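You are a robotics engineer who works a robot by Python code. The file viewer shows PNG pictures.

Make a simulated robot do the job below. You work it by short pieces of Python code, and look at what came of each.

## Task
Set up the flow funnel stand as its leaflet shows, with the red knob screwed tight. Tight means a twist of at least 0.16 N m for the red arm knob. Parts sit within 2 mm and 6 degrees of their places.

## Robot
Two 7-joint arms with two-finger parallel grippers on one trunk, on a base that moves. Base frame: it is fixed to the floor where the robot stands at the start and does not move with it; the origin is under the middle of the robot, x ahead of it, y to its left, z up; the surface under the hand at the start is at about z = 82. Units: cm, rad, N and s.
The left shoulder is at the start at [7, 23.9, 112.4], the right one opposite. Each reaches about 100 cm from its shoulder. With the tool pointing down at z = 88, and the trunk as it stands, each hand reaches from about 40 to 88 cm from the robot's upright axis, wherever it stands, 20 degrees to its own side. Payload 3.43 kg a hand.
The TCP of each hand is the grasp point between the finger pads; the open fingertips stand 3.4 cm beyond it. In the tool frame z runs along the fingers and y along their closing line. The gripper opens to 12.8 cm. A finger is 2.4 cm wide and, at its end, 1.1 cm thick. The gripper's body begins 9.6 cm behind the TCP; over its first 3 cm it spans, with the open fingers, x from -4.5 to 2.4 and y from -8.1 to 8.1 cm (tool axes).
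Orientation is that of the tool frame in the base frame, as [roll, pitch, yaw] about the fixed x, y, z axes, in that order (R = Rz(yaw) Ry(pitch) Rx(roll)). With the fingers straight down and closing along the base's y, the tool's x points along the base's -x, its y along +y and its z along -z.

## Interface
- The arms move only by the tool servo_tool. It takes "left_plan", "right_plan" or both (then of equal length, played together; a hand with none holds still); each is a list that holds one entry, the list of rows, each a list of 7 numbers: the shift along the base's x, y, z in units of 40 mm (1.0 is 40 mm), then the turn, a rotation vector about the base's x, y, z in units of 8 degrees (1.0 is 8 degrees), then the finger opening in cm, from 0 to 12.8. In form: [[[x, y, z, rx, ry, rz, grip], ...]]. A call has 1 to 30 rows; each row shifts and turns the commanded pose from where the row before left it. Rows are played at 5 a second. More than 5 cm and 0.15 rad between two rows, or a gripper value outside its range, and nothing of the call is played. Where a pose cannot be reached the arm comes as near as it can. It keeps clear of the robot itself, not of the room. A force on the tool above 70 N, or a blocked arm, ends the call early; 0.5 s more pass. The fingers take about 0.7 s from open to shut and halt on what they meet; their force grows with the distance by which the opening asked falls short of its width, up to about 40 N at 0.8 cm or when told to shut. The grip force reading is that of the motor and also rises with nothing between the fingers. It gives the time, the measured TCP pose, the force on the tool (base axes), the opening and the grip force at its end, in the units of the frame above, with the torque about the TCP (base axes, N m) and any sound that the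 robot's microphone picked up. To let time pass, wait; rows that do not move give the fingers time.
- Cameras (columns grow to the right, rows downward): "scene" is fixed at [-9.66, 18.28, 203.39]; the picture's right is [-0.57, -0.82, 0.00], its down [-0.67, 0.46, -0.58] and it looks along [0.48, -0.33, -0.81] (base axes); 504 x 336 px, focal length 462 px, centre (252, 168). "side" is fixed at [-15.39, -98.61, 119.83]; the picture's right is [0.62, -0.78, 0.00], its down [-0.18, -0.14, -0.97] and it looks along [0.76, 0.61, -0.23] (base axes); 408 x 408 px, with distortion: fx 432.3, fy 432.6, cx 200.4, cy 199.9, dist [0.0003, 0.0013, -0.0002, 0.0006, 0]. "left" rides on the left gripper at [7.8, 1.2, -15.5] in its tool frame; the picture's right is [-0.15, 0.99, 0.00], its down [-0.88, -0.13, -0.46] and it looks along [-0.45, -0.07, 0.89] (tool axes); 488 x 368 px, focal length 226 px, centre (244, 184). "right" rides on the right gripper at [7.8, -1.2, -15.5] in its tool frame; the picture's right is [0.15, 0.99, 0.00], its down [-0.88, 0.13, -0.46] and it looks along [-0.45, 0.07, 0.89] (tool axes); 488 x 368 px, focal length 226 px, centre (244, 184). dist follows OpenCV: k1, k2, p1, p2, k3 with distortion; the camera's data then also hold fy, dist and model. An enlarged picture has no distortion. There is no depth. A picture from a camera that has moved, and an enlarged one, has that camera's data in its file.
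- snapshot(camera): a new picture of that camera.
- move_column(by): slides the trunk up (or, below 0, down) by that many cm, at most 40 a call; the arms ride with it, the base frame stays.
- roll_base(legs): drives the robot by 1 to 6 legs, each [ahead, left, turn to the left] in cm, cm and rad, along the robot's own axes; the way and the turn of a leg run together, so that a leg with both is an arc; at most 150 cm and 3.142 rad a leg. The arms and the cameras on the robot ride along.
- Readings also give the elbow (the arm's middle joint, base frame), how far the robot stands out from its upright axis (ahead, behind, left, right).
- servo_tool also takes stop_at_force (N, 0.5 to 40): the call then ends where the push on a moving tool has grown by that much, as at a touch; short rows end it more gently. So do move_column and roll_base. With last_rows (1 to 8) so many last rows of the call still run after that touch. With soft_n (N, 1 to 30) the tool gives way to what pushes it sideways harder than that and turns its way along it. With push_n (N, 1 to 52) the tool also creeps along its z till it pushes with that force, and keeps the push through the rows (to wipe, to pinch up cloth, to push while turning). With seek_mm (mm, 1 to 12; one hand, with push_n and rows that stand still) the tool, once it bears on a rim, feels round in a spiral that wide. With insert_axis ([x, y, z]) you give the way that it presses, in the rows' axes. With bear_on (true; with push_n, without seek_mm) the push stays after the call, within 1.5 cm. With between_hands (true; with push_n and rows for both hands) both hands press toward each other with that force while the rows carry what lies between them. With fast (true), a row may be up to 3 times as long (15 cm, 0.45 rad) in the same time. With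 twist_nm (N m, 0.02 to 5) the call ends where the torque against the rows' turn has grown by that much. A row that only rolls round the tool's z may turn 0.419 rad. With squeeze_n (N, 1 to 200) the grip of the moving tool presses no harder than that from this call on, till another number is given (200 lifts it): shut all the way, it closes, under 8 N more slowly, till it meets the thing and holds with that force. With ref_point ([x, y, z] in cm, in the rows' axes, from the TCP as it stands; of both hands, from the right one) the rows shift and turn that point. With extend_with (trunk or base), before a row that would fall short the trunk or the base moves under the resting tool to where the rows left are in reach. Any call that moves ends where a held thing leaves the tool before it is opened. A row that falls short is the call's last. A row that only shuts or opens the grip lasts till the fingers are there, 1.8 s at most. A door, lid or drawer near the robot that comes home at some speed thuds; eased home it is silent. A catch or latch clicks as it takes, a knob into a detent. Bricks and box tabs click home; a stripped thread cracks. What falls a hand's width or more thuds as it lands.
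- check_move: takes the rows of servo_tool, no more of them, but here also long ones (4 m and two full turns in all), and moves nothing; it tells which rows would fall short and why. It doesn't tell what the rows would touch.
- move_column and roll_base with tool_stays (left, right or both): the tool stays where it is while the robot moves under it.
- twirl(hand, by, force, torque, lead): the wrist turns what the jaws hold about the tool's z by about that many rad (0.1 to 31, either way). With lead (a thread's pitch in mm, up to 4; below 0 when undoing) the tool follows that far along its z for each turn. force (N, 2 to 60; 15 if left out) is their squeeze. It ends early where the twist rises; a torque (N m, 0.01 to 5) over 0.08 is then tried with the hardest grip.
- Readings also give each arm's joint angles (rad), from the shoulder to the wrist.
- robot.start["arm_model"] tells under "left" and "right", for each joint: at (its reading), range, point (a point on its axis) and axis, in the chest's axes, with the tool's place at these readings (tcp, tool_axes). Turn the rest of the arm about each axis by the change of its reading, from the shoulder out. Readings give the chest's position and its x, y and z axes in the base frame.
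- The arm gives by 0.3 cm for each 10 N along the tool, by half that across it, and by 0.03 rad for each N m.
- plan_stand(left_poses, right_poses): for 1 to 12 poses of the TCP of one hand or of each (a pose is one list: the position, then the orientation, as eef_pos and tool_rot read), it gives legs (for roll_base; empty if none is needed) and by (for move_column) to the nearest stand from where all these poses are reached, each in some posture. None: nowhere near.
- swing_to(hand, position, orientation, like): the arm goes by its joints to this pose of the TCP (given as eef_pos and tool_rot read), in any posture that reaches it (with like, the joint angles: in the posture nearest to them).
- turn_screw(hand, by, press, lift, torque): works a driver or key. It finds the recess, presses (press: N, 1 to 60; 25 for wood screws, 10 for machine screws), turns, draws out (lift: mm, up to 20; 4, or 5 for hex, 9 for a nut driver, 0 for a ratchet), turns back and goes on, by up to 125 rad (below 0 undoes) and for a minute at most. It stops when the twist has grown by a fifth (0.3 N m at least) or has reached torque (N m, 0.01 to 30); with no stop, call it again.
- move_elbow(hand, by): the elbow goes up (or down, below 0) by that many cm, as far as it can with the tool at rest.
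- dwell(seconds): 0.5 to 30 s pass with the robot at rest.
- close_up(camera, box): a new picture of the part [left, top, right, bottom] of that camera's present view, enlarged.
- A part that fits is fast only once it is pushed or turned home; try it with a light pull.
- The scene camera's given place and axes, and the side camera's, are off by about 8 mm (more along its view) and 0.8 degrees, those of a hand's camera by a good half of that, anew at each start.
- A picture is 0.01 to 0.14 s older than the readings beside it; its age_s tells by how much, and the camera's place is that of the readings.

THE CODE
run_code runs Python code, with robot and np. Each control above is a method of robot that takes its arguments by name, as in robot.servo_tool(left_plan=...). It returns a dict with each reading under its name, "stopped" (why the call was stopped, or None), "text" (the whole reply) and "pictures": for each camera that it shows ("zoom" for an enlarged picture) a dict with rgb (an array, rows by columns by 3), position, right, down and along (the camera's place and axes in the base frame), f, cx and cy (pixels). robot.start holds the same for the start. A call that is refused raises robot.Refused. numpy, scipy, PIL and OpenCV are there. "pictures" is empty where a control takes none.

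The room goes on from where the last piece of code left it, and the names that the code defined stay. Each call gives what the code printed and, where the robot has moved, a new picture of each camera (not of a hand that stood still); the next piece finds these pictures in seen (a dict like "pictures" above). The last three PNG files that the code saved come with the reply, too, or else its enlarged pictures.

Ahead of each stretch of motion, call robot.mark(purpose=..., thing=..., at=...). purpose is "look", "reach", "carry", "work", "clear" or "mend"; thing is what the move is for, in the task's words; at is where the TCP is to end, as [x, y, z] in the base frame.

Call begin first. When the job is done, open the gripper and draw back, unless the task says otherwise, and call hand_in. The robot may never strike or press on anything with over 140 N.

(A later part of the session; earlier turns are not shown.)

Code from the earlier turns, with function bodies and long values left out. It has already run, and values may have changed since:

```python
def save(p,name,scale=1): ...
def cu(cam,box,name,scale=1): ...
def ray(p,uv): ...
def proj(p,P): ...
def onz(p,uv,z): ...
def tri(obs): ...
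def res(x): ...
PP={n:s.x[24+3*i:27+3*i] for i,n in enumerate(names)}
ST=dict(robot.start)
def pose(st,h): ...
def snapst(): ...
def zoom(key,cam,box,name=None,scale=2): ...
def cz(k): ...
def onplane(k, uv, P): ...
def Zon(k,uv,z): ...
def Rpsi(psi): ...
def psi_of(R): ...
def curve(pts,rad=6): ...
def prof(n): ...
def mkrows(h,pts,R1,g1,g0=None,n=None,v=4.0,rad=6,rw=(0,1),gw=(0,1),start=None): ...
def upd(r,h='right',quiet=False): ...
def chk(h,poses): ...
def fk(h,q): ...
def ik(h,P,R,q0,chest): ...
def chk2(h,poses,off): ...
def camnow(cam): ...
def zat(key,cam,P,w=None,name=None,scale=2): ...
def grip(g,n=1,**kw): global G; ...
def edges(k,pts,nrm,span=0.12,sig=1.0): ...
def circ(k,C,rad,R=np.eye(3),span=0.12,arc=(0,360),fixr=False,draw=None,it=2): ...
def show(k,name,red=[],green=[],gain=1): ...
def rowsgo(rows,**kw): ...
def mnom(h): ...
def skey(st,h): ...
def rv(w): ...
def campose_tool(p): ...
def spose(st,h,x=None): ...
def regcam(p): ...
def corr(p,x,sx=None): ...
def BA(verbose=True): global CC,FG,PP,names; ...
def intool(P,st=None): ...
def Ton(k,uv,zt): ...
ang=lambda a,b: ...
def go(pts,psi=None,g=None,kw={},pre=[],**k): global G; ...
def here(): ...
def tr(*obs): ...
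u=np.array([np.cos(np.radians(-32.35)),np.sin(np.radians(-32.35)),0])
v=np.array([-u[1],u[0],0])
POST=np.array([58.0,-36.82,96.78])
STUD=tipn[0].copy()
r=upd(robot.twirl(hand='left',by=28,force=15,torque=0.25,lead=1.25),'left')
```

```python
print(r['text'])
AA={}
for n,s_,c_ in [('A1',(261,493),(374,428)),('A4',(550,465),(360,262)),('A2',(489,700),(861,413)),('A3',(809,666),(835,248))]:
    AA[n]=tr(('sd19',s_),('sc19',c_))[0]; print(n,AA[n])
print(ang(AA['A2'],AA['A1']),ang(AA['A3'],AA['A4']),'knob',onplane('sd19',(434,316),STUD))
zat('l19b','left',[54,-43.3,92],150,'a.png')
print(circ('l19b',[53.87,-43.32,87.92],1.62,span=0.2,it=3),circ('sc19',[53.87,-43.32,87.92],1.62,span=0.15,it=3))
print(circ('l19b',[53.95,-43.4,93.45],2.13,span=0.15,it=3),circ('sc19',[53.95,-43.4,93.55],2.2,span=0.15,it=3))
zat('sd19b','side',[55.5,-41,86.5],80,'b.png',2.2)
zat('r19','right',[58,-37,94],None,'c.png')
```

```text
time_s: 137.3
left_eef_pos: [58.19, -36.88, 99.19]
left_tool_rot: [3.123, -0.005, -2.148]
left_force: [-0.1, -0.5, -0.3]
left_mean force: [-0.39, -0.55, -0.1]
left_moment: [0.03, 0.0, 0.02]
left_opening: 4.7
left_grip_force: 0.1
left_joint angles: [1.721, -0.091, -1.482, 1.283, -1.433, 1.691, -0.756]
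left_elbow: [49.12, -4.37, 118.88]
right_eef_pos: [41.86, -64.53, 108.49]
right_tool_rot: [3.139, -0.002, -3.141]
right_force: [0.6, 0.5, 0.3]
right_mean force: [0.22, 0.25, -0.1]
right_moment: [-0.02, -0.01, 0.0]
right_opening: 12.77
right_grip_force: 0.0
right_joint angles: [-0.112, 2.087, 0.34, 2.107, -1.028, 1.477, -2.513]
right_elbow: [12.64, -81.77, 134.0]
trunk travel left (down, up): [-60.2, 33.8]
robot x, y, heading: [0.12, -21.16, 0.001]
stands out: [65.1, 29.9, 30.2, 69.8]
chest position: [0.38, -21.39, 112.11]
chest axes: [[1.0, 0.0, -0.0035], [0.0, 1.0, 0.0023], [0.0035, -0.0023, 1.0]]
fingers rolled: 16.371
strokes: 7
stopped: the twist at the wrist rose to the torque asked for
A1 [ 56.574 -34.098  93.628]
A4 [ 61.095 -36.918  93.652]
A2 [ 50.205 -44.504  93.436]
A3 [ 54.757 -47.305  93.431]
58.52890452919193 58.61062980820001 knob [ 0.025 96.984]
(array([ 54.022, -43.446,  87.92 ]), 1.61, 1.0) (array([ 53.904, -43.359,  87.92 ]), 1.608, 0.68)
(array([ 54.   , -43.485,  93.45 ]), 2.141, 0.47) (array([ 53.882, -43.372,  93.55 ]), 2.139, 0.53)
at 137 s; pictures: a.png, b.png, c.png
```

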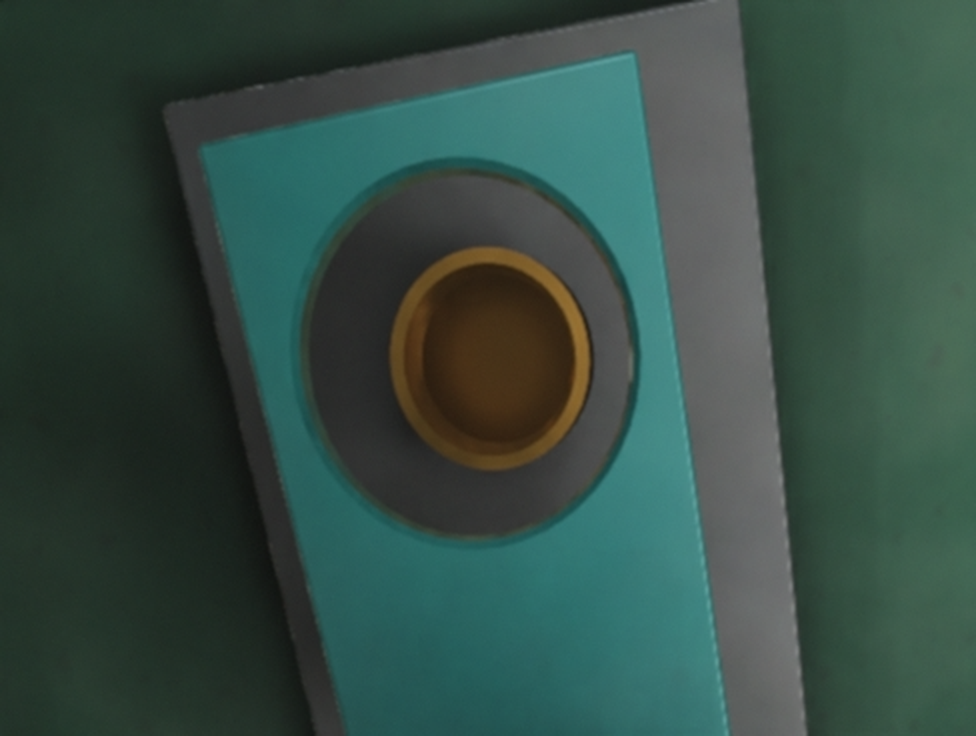

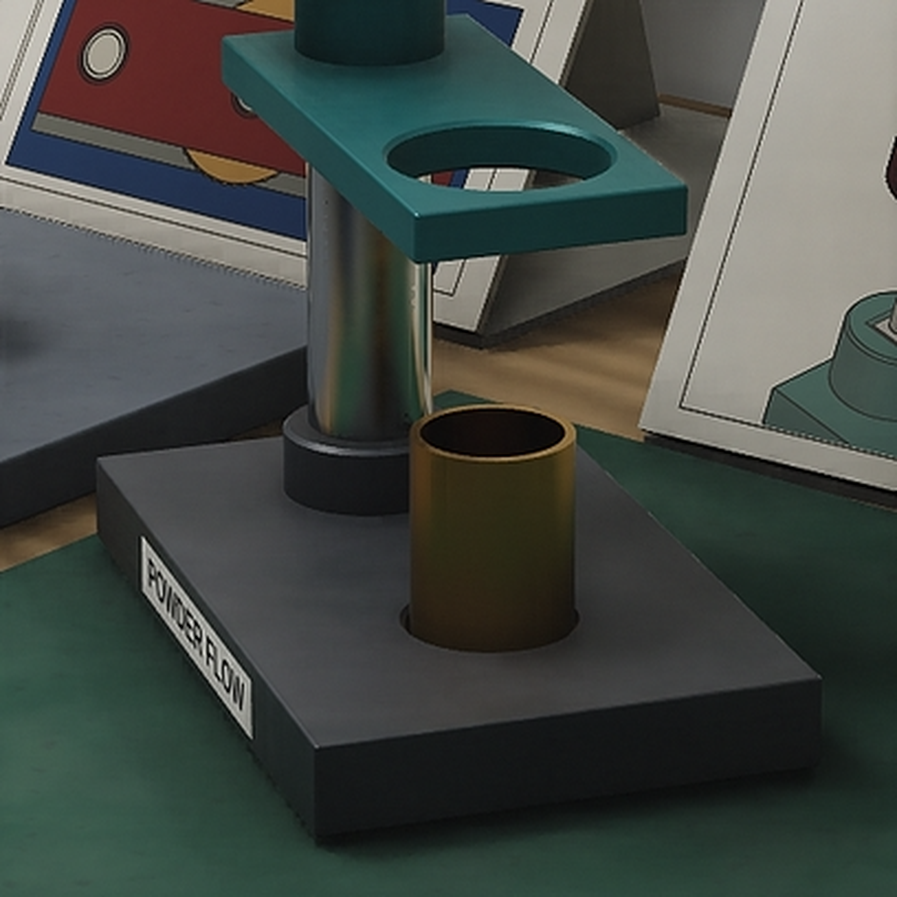

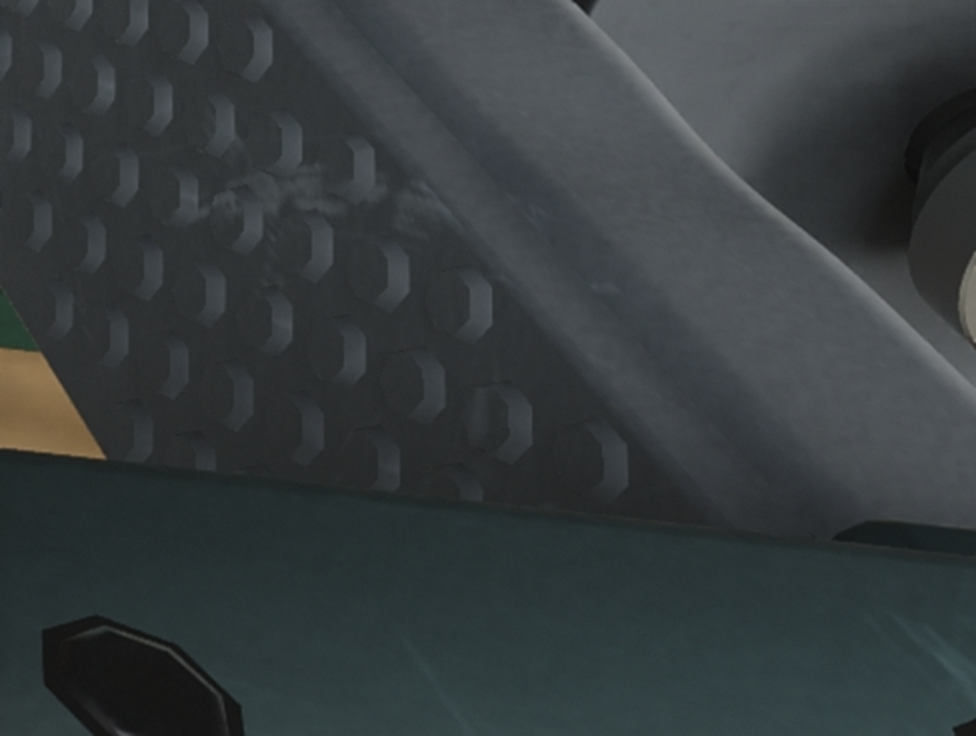

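```python
def lean(k,zs,rad=1.3):
    q=cz(k); n=POST-q['position']; n[2]=0; n/=np.linalg.norm(n); s=np.array([n[1],-n[0],0]); out=[]
    for z in zs:
        C=np.array([POST[0],POST[1],z]); X,w=edges(k,[C+rad*s,C-rad*s],[s,-s],0.2,0.8); out.append([(X[0]-C)@s,(X[1]-C)@s])
    return np.array(out)
zs=np.arange(86,90.1,0.5)
for k in ['sc10','sc14','sc19']: print(k,lean(k,zs).T)
zs=np.arange(88.5,91.6,0.5)
for k in ['sd10','sd14','sd19']: print(k,lean(k,zs).T)
off=np.array([53.904,-43.359,0])-[54.022,-43.446,0]
print('stud by hand cam',circ('l19',Zon('l19',(472,318),96.8),0.3)[0]+off, circ('l19',Zon('l19',(472,326),96.98),0.43)[0]+off)
print('knob in scene',circ('sc19',[57.93,-36.9,96.9],1.6,arc=(30,85),span=0.2,fixr=True))
p=zat('sd19c','side',[58,-36.9,95.5],30,None,2.2); show('sd19c','a.png',gain=2.2)
```

```text
sc10 [[ 1.227  1.26   1.16   1.327  1.313  1.32   1.313  1.313  1.313]
 [-1.287 -1.487 -1.267 -1.267 -1.273 -1.267 -1.267 -1.273 -1.28 ]]
sc14 [[ 1.273  1.273  1.193  1.16   1.153  1.113  1.36   1.14   1.253]
 [-1.227 -1.233 -1.247 -1.227 -1.233 -1.227 -1.22  -1.227 -1.22 ]]
sc19 [[ 1.287  1.487  1.16   1.333  1.347  1.34   1.347  1.347  1.433]
 [-1.32  -1.487 -1.34  -1.26  -1.247 -1.253 -1.207 -1.213 -1.247]]
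sd10 [[ 1.347  1.467  1.287  1.273  1.287  1.287  1.293]
 [-1.28  -1.28  -1.287 -1.307 -1.253 -1.173 -1.227]]
sd14 [[ 1.2    1.233  1.207  1.32   1.313  1.42   1.38 ]
 [-1.28  -1.267 -1.16  -1.153 -1.227 -1.28  -1.147]]
sd19 [[ 1.207  1.467  1.167  1.113  1.487  1.467  1.133]
 [-1.26  -1.267 -1.267 -1.273 -1.133 -1.28  -1.487]]
stud by hand cam [ 57.99  -36.835  96.8  ] [ 58.011 -36.816  96.98 ]
knob in scene (array([ 57.838, -36.78 ,  96.9  ]), 1.6, 0.62)
at 137 s; pictures: a.png
```

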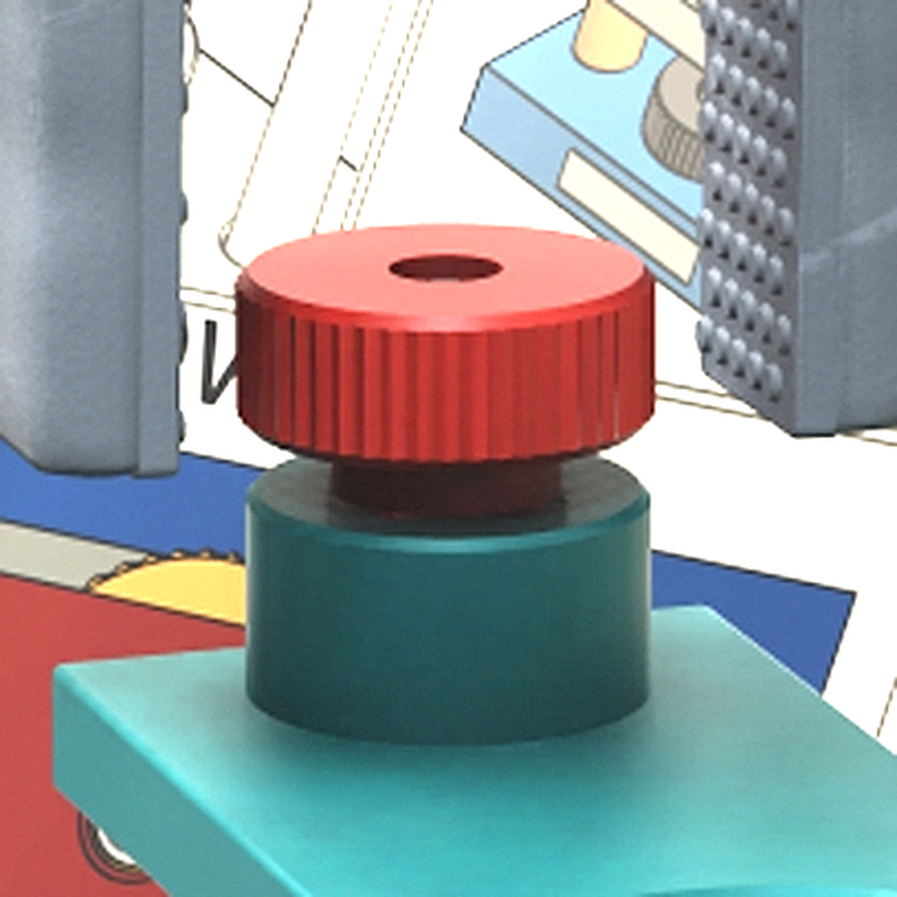

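```python
kc=circ('l19',Zon('l19',(472,326),96.98),0.43)[0]; print(kc,intool(kc))
robot.mark(purpose='work',thing='red knob',at=[kc[0],kc[1],99.1])
r=go([[kc[0],kc[1],99.1]],57.0,4.0,n=3)
r=grip(0,squeeze_n=20); here()
zat('l20','left',[58,-36.9,98],100,'a.png')
c=circ('l20',kc,0.43,span=0.25,it=3); print(c,intool(c[0]))
r=rowsgo([[0,0,0,0,0,-1.5]]*30,twist_nm=0.25); here()
print(r['text'])
zat('l21','left',[58,-36.9,98],100,'b.png')
zat('sd21','side',[57,-38,95],None,'c.png',2.2)
```

```text
[ 58.129 -36.903  96.98 ] [0.034 0.011 2.218]
t 138.2 pos [ 57.93 -36.85  99.17] psi/tilt [57.043 -0.172 -0.32 ] F [-1.1, 0.0, 0.3] M [0.01, 0.01, -0.01] open 3.98 gf 0.1 stopped None
    ["left joints allow a turn about the tool's z of: [2.269, -3.84]"]
  est [ 57.979 -36.846  99.175] [57.099 -0.201 -0.349]
t 139.6 pos [ 57.94 -36.88  99.17] psi/tilt [57.101 -0.286 -0.091] F [-0.6, -0.9, 0.1] M [-0.08, -0.02, 0.03] open 2.99 gf 17.7 stopped None
    ["left joints allow a turn about the tool's z of: [2.269, -3.84]"]
  est [ 57.985 -36.873  99.176] [57.142 -0.276 -0.187]
(array([ 58.03 , -36.859,  96.98 ]), 0.408, 0.68) [-0.026 -0.023  2.196]
t 140.9 pos [ 57.91 -36.83  99.17] psi/tilt [53.491 -0.172 -0.206] F [1.0, 0.5, 0.4] M [-0.01, 0.0, -0.04] open 2.98 gf 18.0 stopped stopped in row 5 (left hand): the torque grew by the amount asked; the commanded pose is now the measured one
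    ["left joints allow a turn about the tool's z of: [2.094, -3.84]", 'stopped in row 5 (left hand): the torque grew by the amount asked; the commanded pose is now the measured one']
  est [ 57.966 -36.85   99.19 ] [53.515 -0.136 -0.233]
time_s: 140.9
left_eef_pos: [57.91, -36.83, 99.17]
left_tool_rot: [-3.138, 0.003, -2.208]
left_force: [1.0, 0.5, 0.4]
left_moment: [-0.01, 0.0, -0.04]
left_opening: 2.98
left_grip_force: 18.0
left_joint angles: [1.721, -0.082, -1.482, 1.316, -1.452, 1.679, -0.796]
left_elbow: [48.88, -3.84, 119.11]
right_eef_pos: [41.87, -64.54, 108.48]
right_tool_rot: [3.137, -0.002, -3.141]
right_force: [-0.2, -0.4, 0.1]
right_moment: [-0.01, -0.04, 0.0]
right_opening: 12.77
right_grip_force: 0.1
right_joint angles: [-0.112, 2.087, 0.34, 2.107, -1.028, 1.477, -2.513]
right_elbow: [12.64, -81.77, 134.0]
left joints allow a turn about the tool's z of: [2.094, -3.84]
trunk travel left (down, up): [-60.2, 33.8]
robot x, y, heading: [0.11, -21.16, 0.001]
stands out: [64.5, 29.9, 30.2, 69.8]
chest position: [0.38, -21.4, 112.11]
chest axes: [[1.0, 0.0, -0.0035], [0.0, 1.0, 0.0023], [0.0035, -0.0023, 1.0]]
stopped in row 5 (left hand): the torque grew by the amount asked; the commanded pose is now the measured one
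at 141 s; pictures: scene, left, side, a.png, b.png, c.png
```

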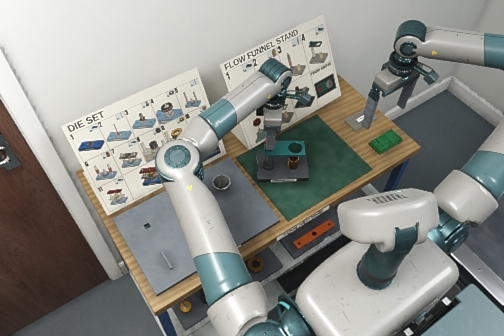

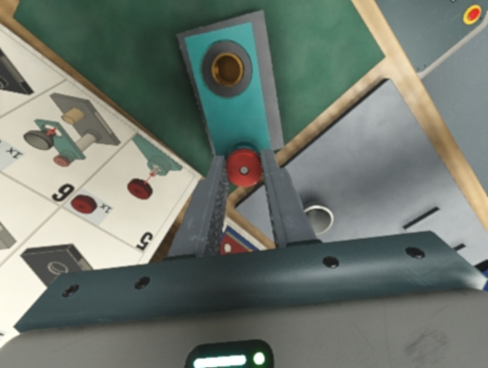

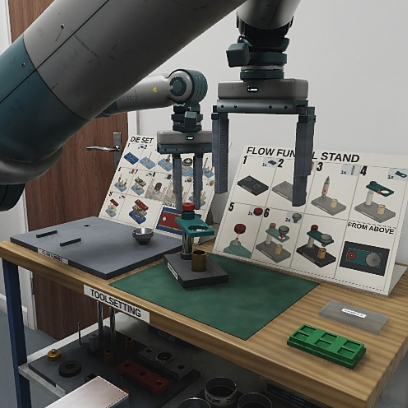

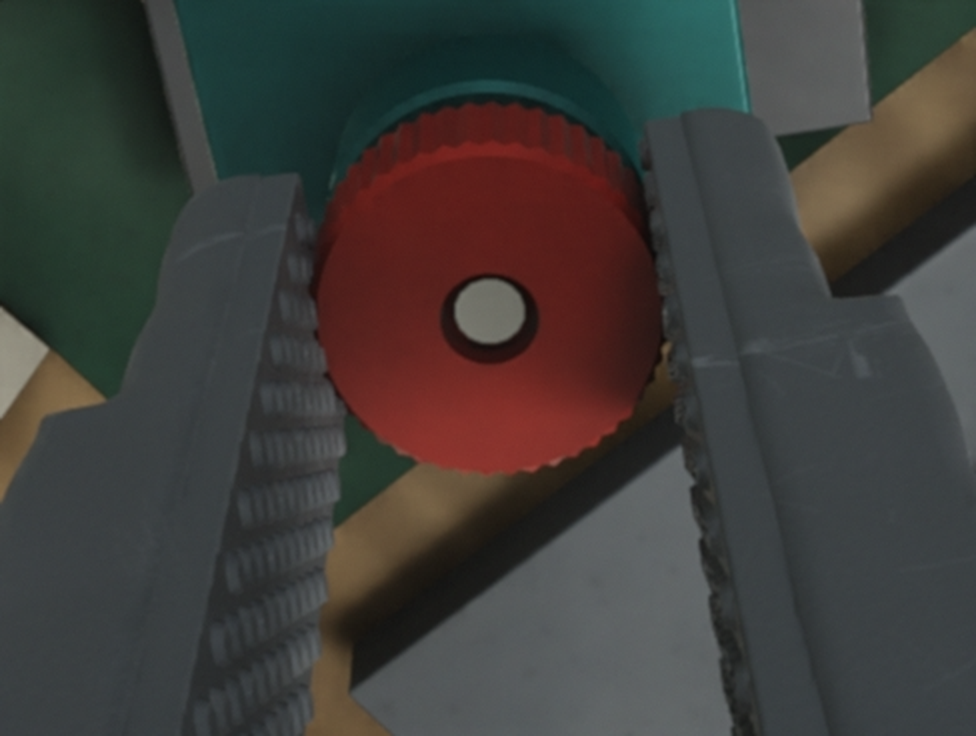

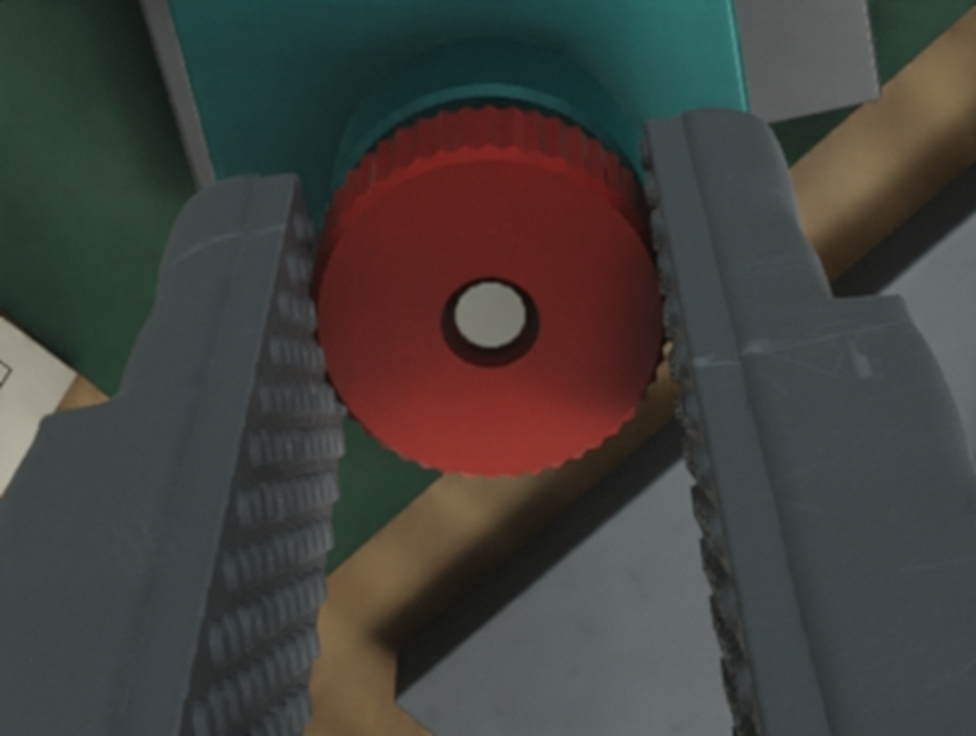

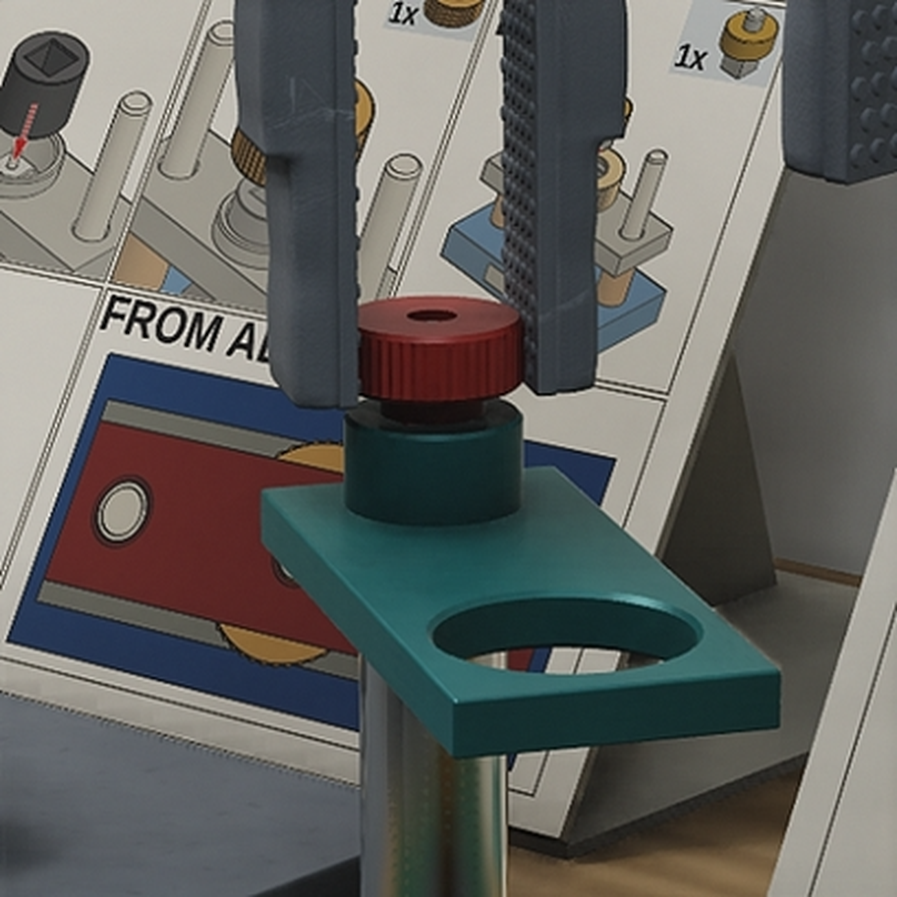

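```python
def armyaw(tag):
    zat('lr'+tag,'left',[54,-43.3,92],150,'a.png'); zat('scr'+tag,'scene',[57,-38.4,94],None,'b.png',2)
    cc=circ('lr'+tag,[53.9,-43.36,87.92],1.61,span=0.2,it=3)
    best=max((circ('lr'+tag,cc[0]*[1,1,0]+[0,0,93.42]+u*d,2.125,span=0.08,it=3,fixr=True) for d in (-0.3,-0.2,-0.1,0,0.1)),key=lambda c:c[2])
    print('cup',cc,'ring',best,'ring-cup u,v',(best[0]-cc[0])@u,(best[0]-cc[0])@v)
armyaw('21')
print('cup - recess u',(np.array([53.904,-43.359,0])-PP['rec'])@u)
print([Zon('sd21',uv,93.435)-AA[n] for n,uv in (('A2',(453,699)),('A3',(780,671)))])
```

```text
cup (array([ 53.932, -43.389,  87.92 ]), 1.615, 0.98) ring (array([ 53.733, -43.239,  93.42 ]), 2.125, 0.65) ring-cup u,v -0.24879560231214037 0.01978659903695731
cup - recess u 0.05706477917758892
[array([-0.286,  0.478, -0.001]), array([-0.458,  0.208,  0.004])]
at 141 s; pictures: a.png, b.png
```

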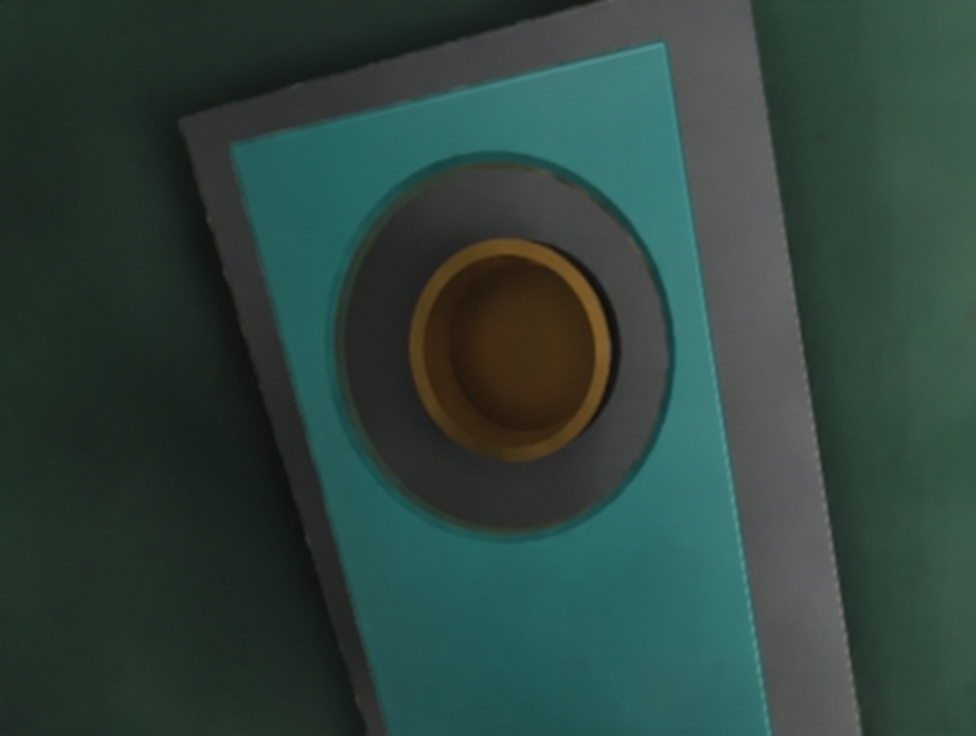

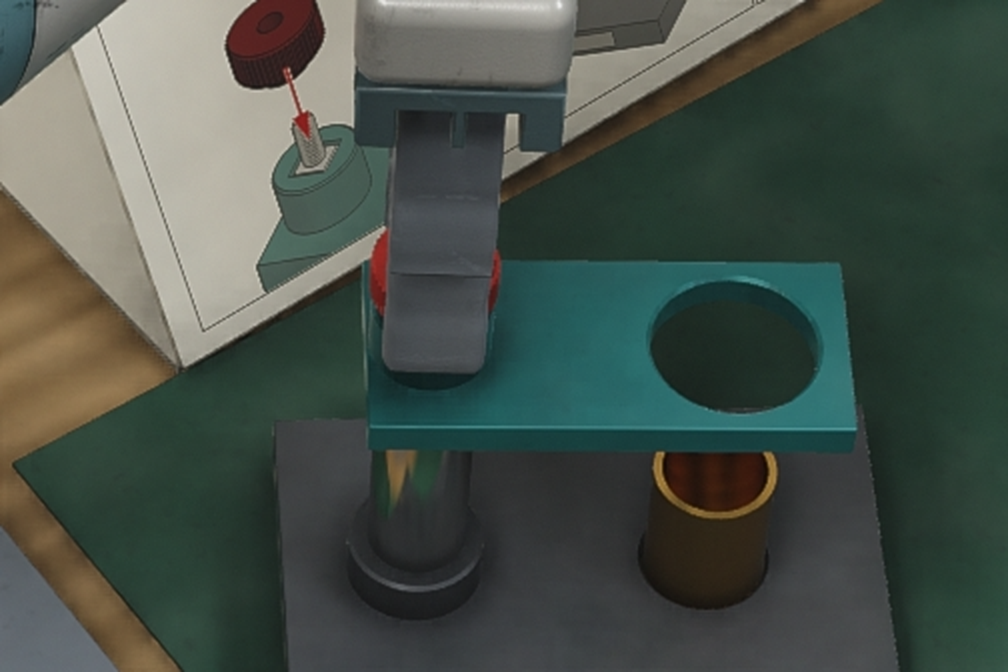

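```python
robot.mark(purpose='work',thing='teal arm',at=[57.97,-36.85,99.18])
r=rowsgo([[0,0,0,0,0,0.55],[0,0,0,0,0,0.55],[0,0,0,0,0,0.5]],twist_nm=0.1); here()
armyaw('22')
```

```text
t 141.7 pos [ 57.94 -36.81  99.16] psi/tilt [55.095 -0.057 -0.206] F [0.3, -0.2, 0.1] M [-0.02, -0.02, 0.0] open 2.97 gf 17.6 stopped None
    ["left joints allow a turn about the tool's z of: [2.094, -3.84]"]
  est [ 57.993 -36.864  99.146] [55.134 -0.064 -0.138]
cup (array([ 53.938, -43.44 ,  87.92 ]), 1.611, 1.0) ring (array([ 53.866, -43.344,  93.42 ]), 2.125, 0.7) ring-cup u,v -0.11188847751337604 0.042868153744569454
at 142 s; pictures: scene, side, a.png, b.png
```

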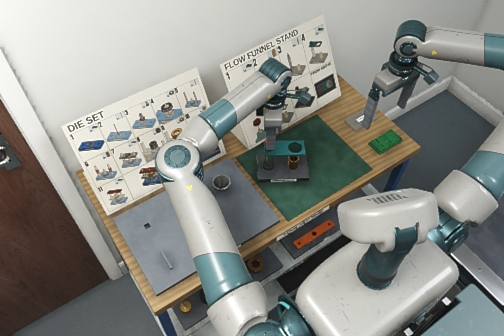

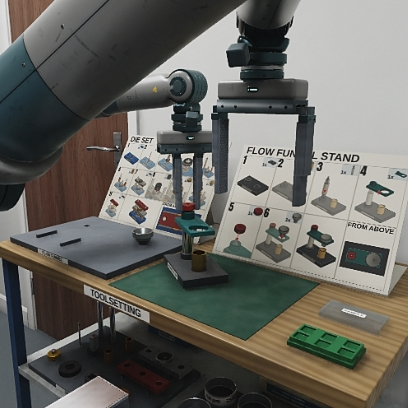

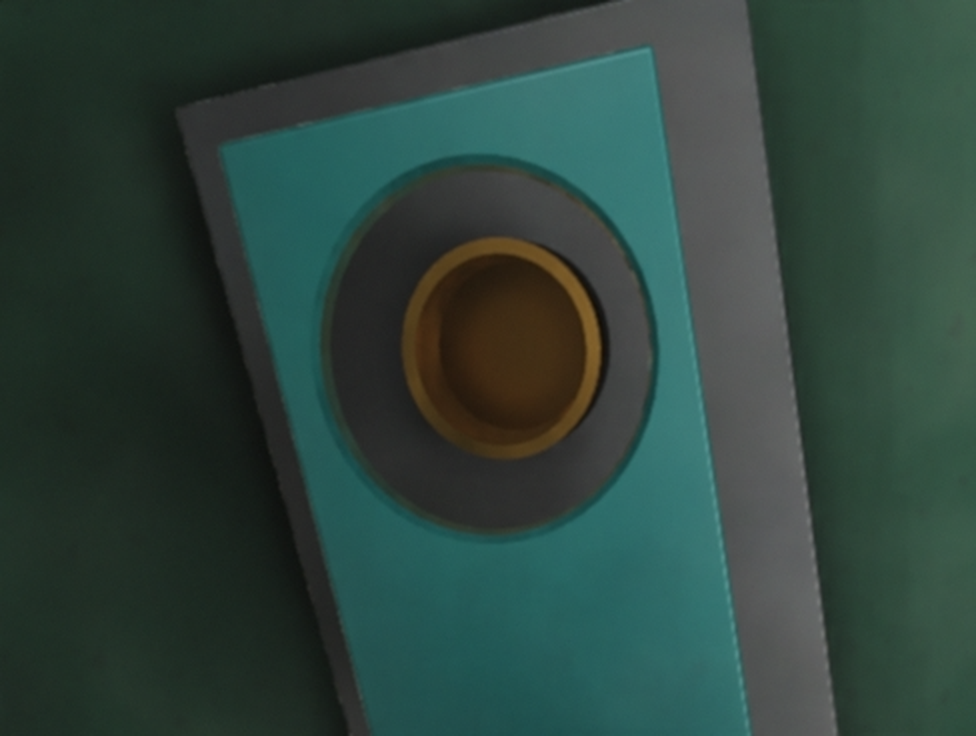

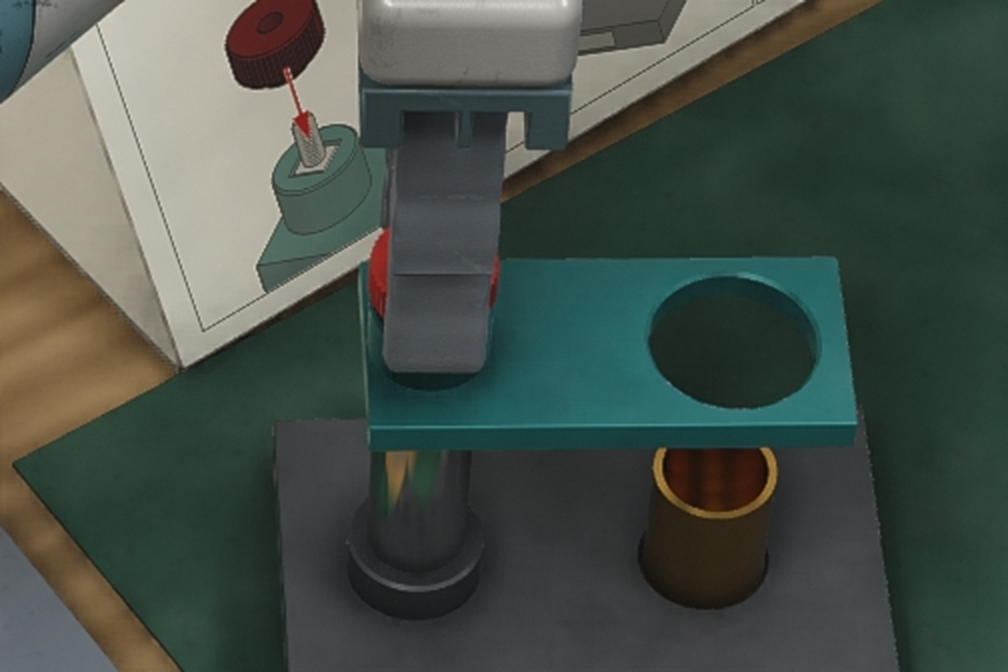

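```python
p,R=spose(ST,'left')
robot.mark(purpose='clear',thing='red knob',at=[p[0],p[1],101.5])
r=grip(5.0)
robot.mark(purpose='reach',thing='funnel',at=[59.62,-20.15,89.3])
r=go([[p[0],p[1],102.5],[59.62,-20.17,101.5],[59.62,-20.17,92.8]],56,7.2,rad=[(1.8,4),(7,6)],gw=(0,0.6),v=3.5,start=(p,R))
zat('l23','left',PP['fun'],130,'a.png')
zat('sd23','side',[57,-38,95],None,'b.png',2.2)
zat('sc23','scene',[57,-38.4,94],None,'c.png',2)
c=circ('l23',PP['fun'],2.42,span=0.12,it=3); print(c,intool(c[0]))
c2=circ('l23',c[0],2.68,span=0.1,it=3,arc=(-30,140)); print(c2)
```

```text
t 142.5 pos [ 57.99 -36.72  99.13] psi/tilt [55.21  -0.229  0.034] F [0.3, 0.4, -0.8] M [0.01, 0.02, 0.0] open 4.96 gf 0.1 stopped None
    ["left joints allow a turn about the tool's z of: [2.094, -3.84]"]
t 145.1 pos [ 59.5  -20.12  92.94] psi/tilt [56.012 -0.344 -0.263] F [0.4, -0.6, 0.3] M [-0.01, -0.02, -0.01] open 7.05 gf 0.1 stopped None
    ["left joints allow a turn about the tool's z of: [2.094, -3.84]"]
  est [ 59.581 -20.077  92.916] [56.044 -0.301 -0.276]
(array([ 59.588, -20.161,  87.015]), 2.446, 1.0) [ 0.097 -0.024  5.901]
(array([ 59.597, -20.153,  87.015]), 2.648, 1.0)
at 145 s; pictures: scene, left, side, a.png, b.png, c.png
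```

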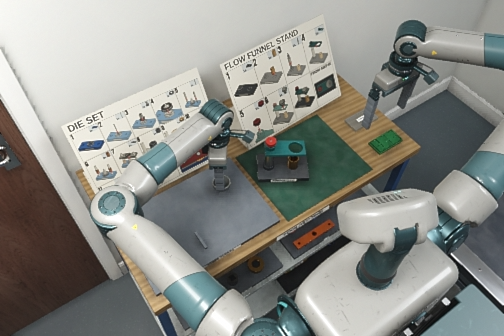

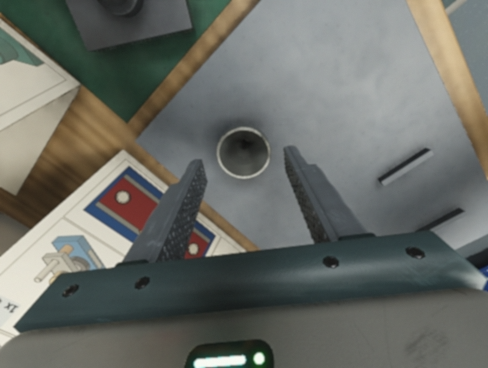

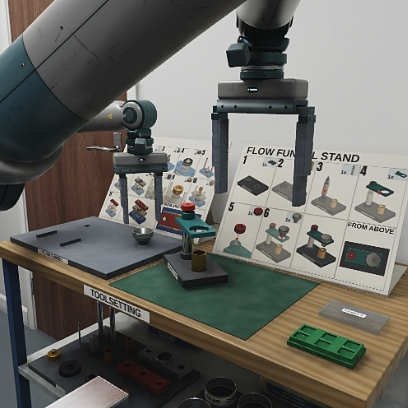

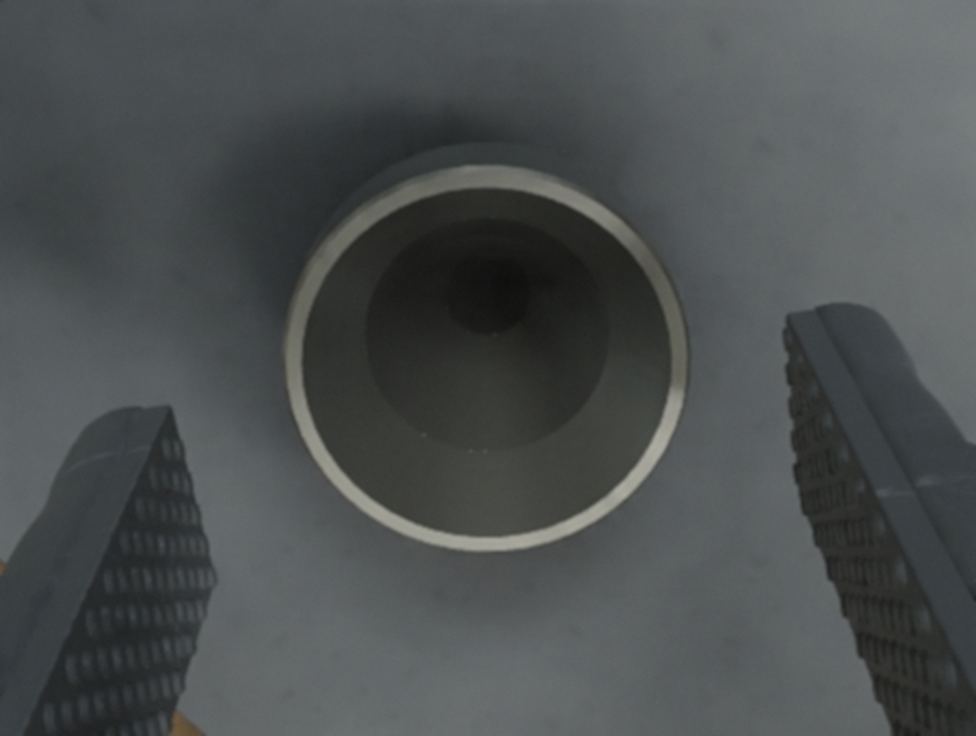

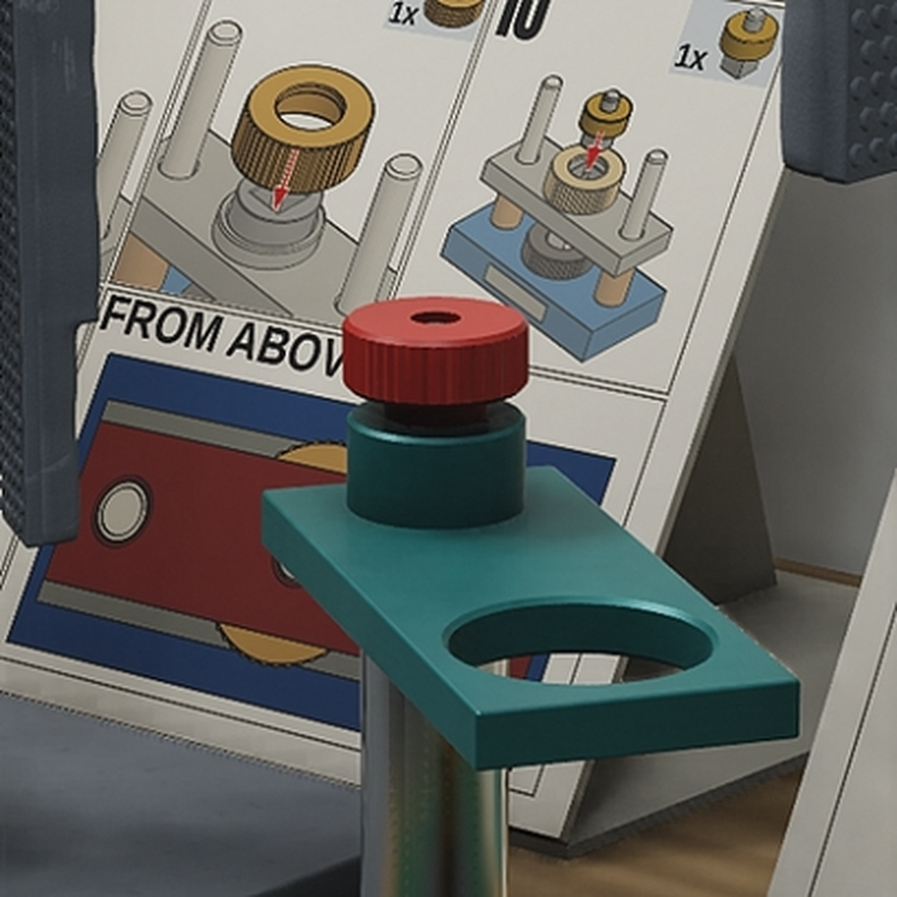

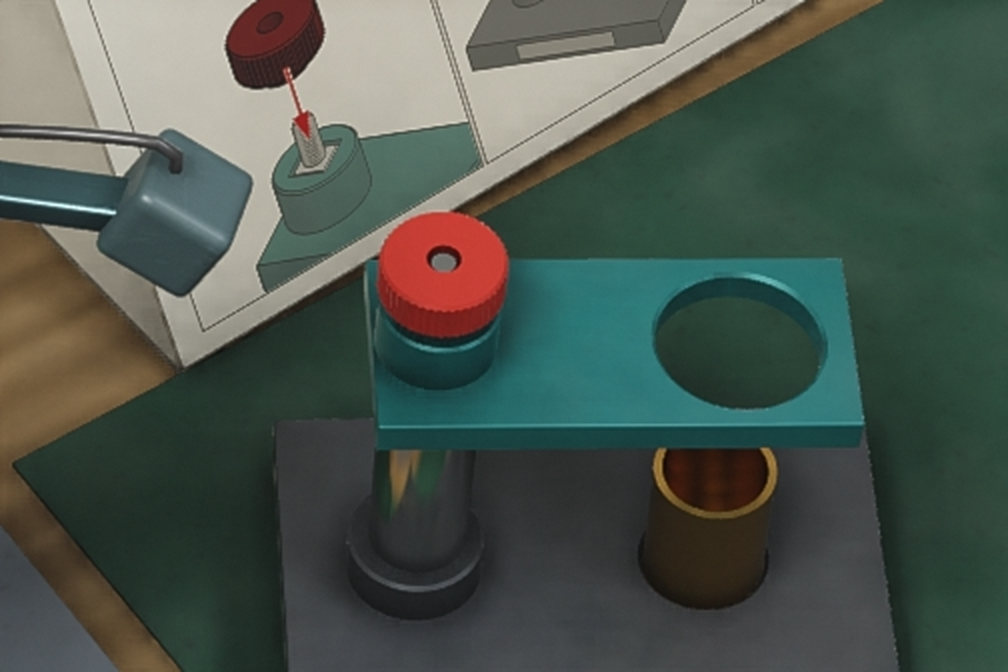

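```python
for n,s_,c_ in [('A1',(262,492),(378,427)),('A4',(555,466),(365,260)),('A2',(476,713),(863,423)),('A3',(799,680),(841,257))]:
    AA[n]=tr(('sd23',s_),('sc23',c_))[0]; print(n,AA[n])
m=(AA['A2']+AA['A3'])/2; e=(AA['A1']+AA['A4'])/2; RING=m+(e-m)/np.linalg.norm(e-m)*2.84; print(RING,ang(m,e),np.degrees(np.arcsin((e-m)[2]/12.2)))
print(circ('sc23',RING,2.22,span=0.08))
r=go([[59.59,-20.15,89.3]],56,6.7,v=1.5)
r=grip(0,squeeze_n=18); here()
zat('l24','left',PP['fun'],130,'a.png')
zat('sd24','side',[59.6,-20.2,87],None,'b.png',2.2)
c=circ('l24',[59.59,-20.16,87.015],2.446,span=0.12,it=3); fuT=intool(c[0]); print(c,fuT)
```

```text
A1 [ 56.515 -34.176  93.673]
A4 [ 61.069 -37.054  93.663]
A2 [ 50.002 -44.427  93.271]
A3 [ 54.506 -47.318  93.278]
[ 53.78  -43.479  93.366] 57.48634746683951 1.8453970798884205
(array([ 53.767, -43.489,  93.366]), 2.202, 0.57)
t 146.2 pos [ 59.59 -20.06  89.3 ] psi/tilt [56.012  0.172 -0.149] F [0.2, -0.1, -0.3] M [-0.03, 0.01, 0.0] open 6.78 gf 0.0 stopped None
    ["left joints allow a turn about the tool's z of: [2.094, -3.84]"]
  est [ 59.648 -20.147  89.32 ] [56.026  0.215 -0.192]
t 147.6 pos [ 59.58 -20.06  89.29] psi/tilt [55.955  0.229  0.149] F [-0.4, 0.1, 0.9] M [-0.02, 0.0, -0.03] open 5.25 gf 15.7 stopped None
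    ["left joints allow a turn about the tool's z of: [2.094, -3.84]"]
  est [ 59.634 -20.128  89.264] [56.006  0.235  0.068]
(array([ 59.599, -20.189,  87.015]), 2.441, 1.0) [ 0.061 -0.007  2.249]
at 148 s; pictures: scene, left, side, a.png, b.png
```

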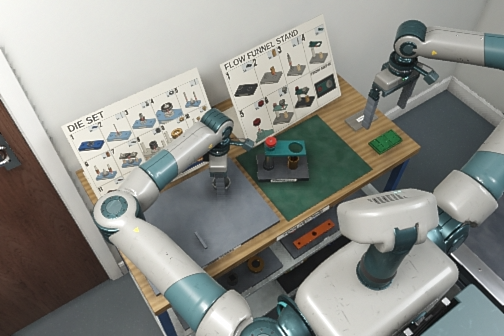

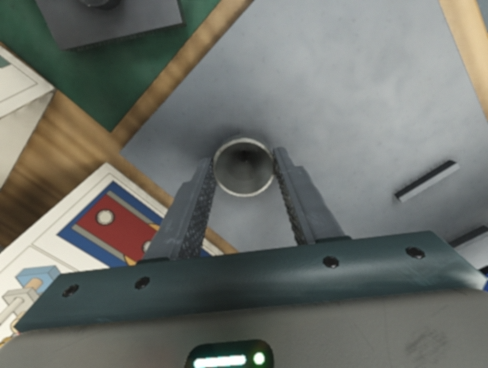

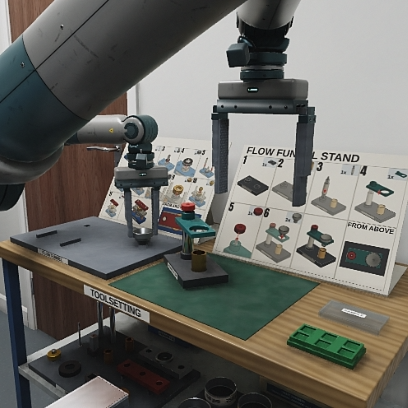

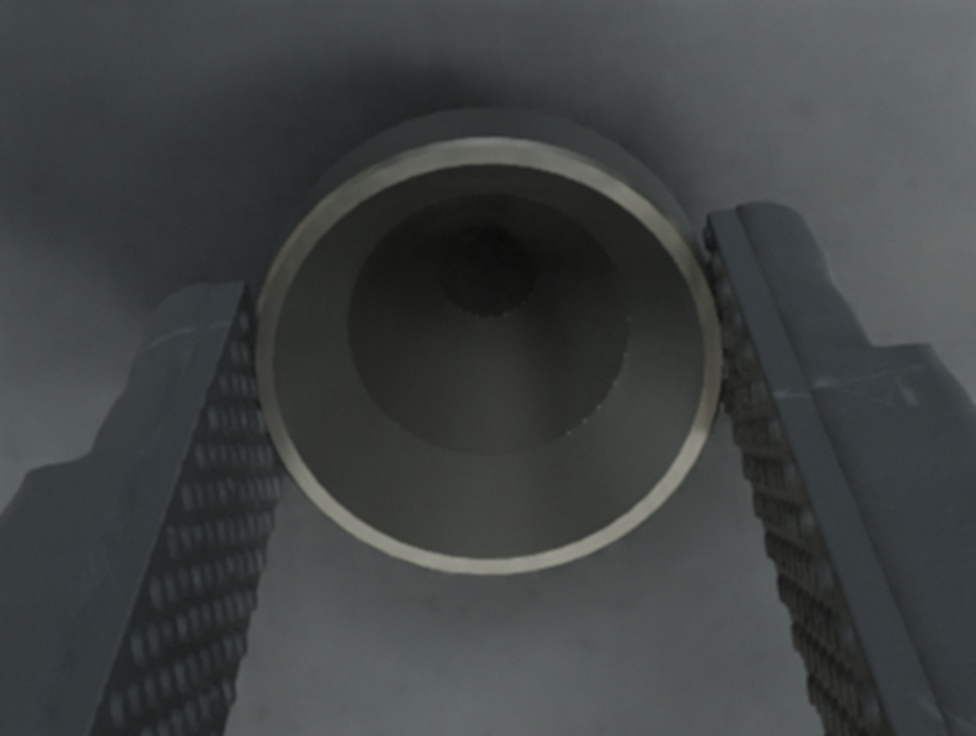

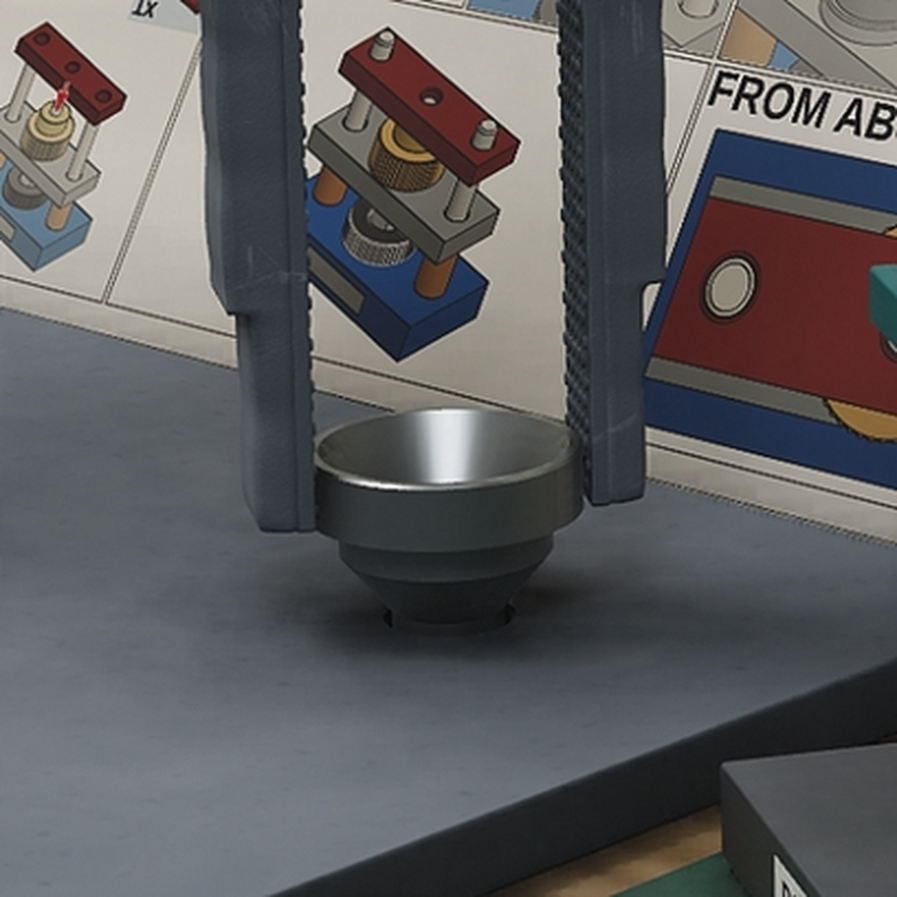

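```python
Rf=rv(u*np.radians(1.8))@Rpsi(57.5)
seat=RING-Rf@np.array([fuT[0],fuT[1],3.58]); hov=seat-Rf[:,2]*2.6; print(seat,hov)
robot.mark(purpose='carry',thing='funnel',at=[float(x) for x in seat])
p,R=spose(ST,'left')
pre=[[0,0,0.5/4,0,0,0,0],[0,0,0.9/4,0,0,0,0]]
r=go([[p[0],p[1],107],[hov[0],hov[1],107],hov],Rf,rad=[(11,9),(4,4.5)],rw=(0.15,0.85),v=4.0,pre=pre,start=(p+[0,0,1.4],R))
zat('l25','left',[53.8,-43.5,95.5],170,'a.png')
zat('sd25','side',[55.5,-41,94],None,'b.png',2.2)
zat('sc25','scene',[57,-38.4,94],None,'c.png',2)
```

```text
[ 53.746 -43.518  96.947] [ 53.702 -43.587  99.545]
t 151.3 pos [ 53.56 -43.54  99.63] psi/tilt [57.559 -1.833 -0.206] F [0.2, 0.2, -0.6] M [0.0, -0.02, 0.0] open 5.25 gf 15.8 stopped None
    ["left joints allow a turn about the tool's z of: [2.269, -3.84]"]
  est [ 53.64  -43.655  99.633] [57.586 -1.7   -0.24 ]
at 151 s; pictures: scene, left, side, a.png, b.png, c.png
```

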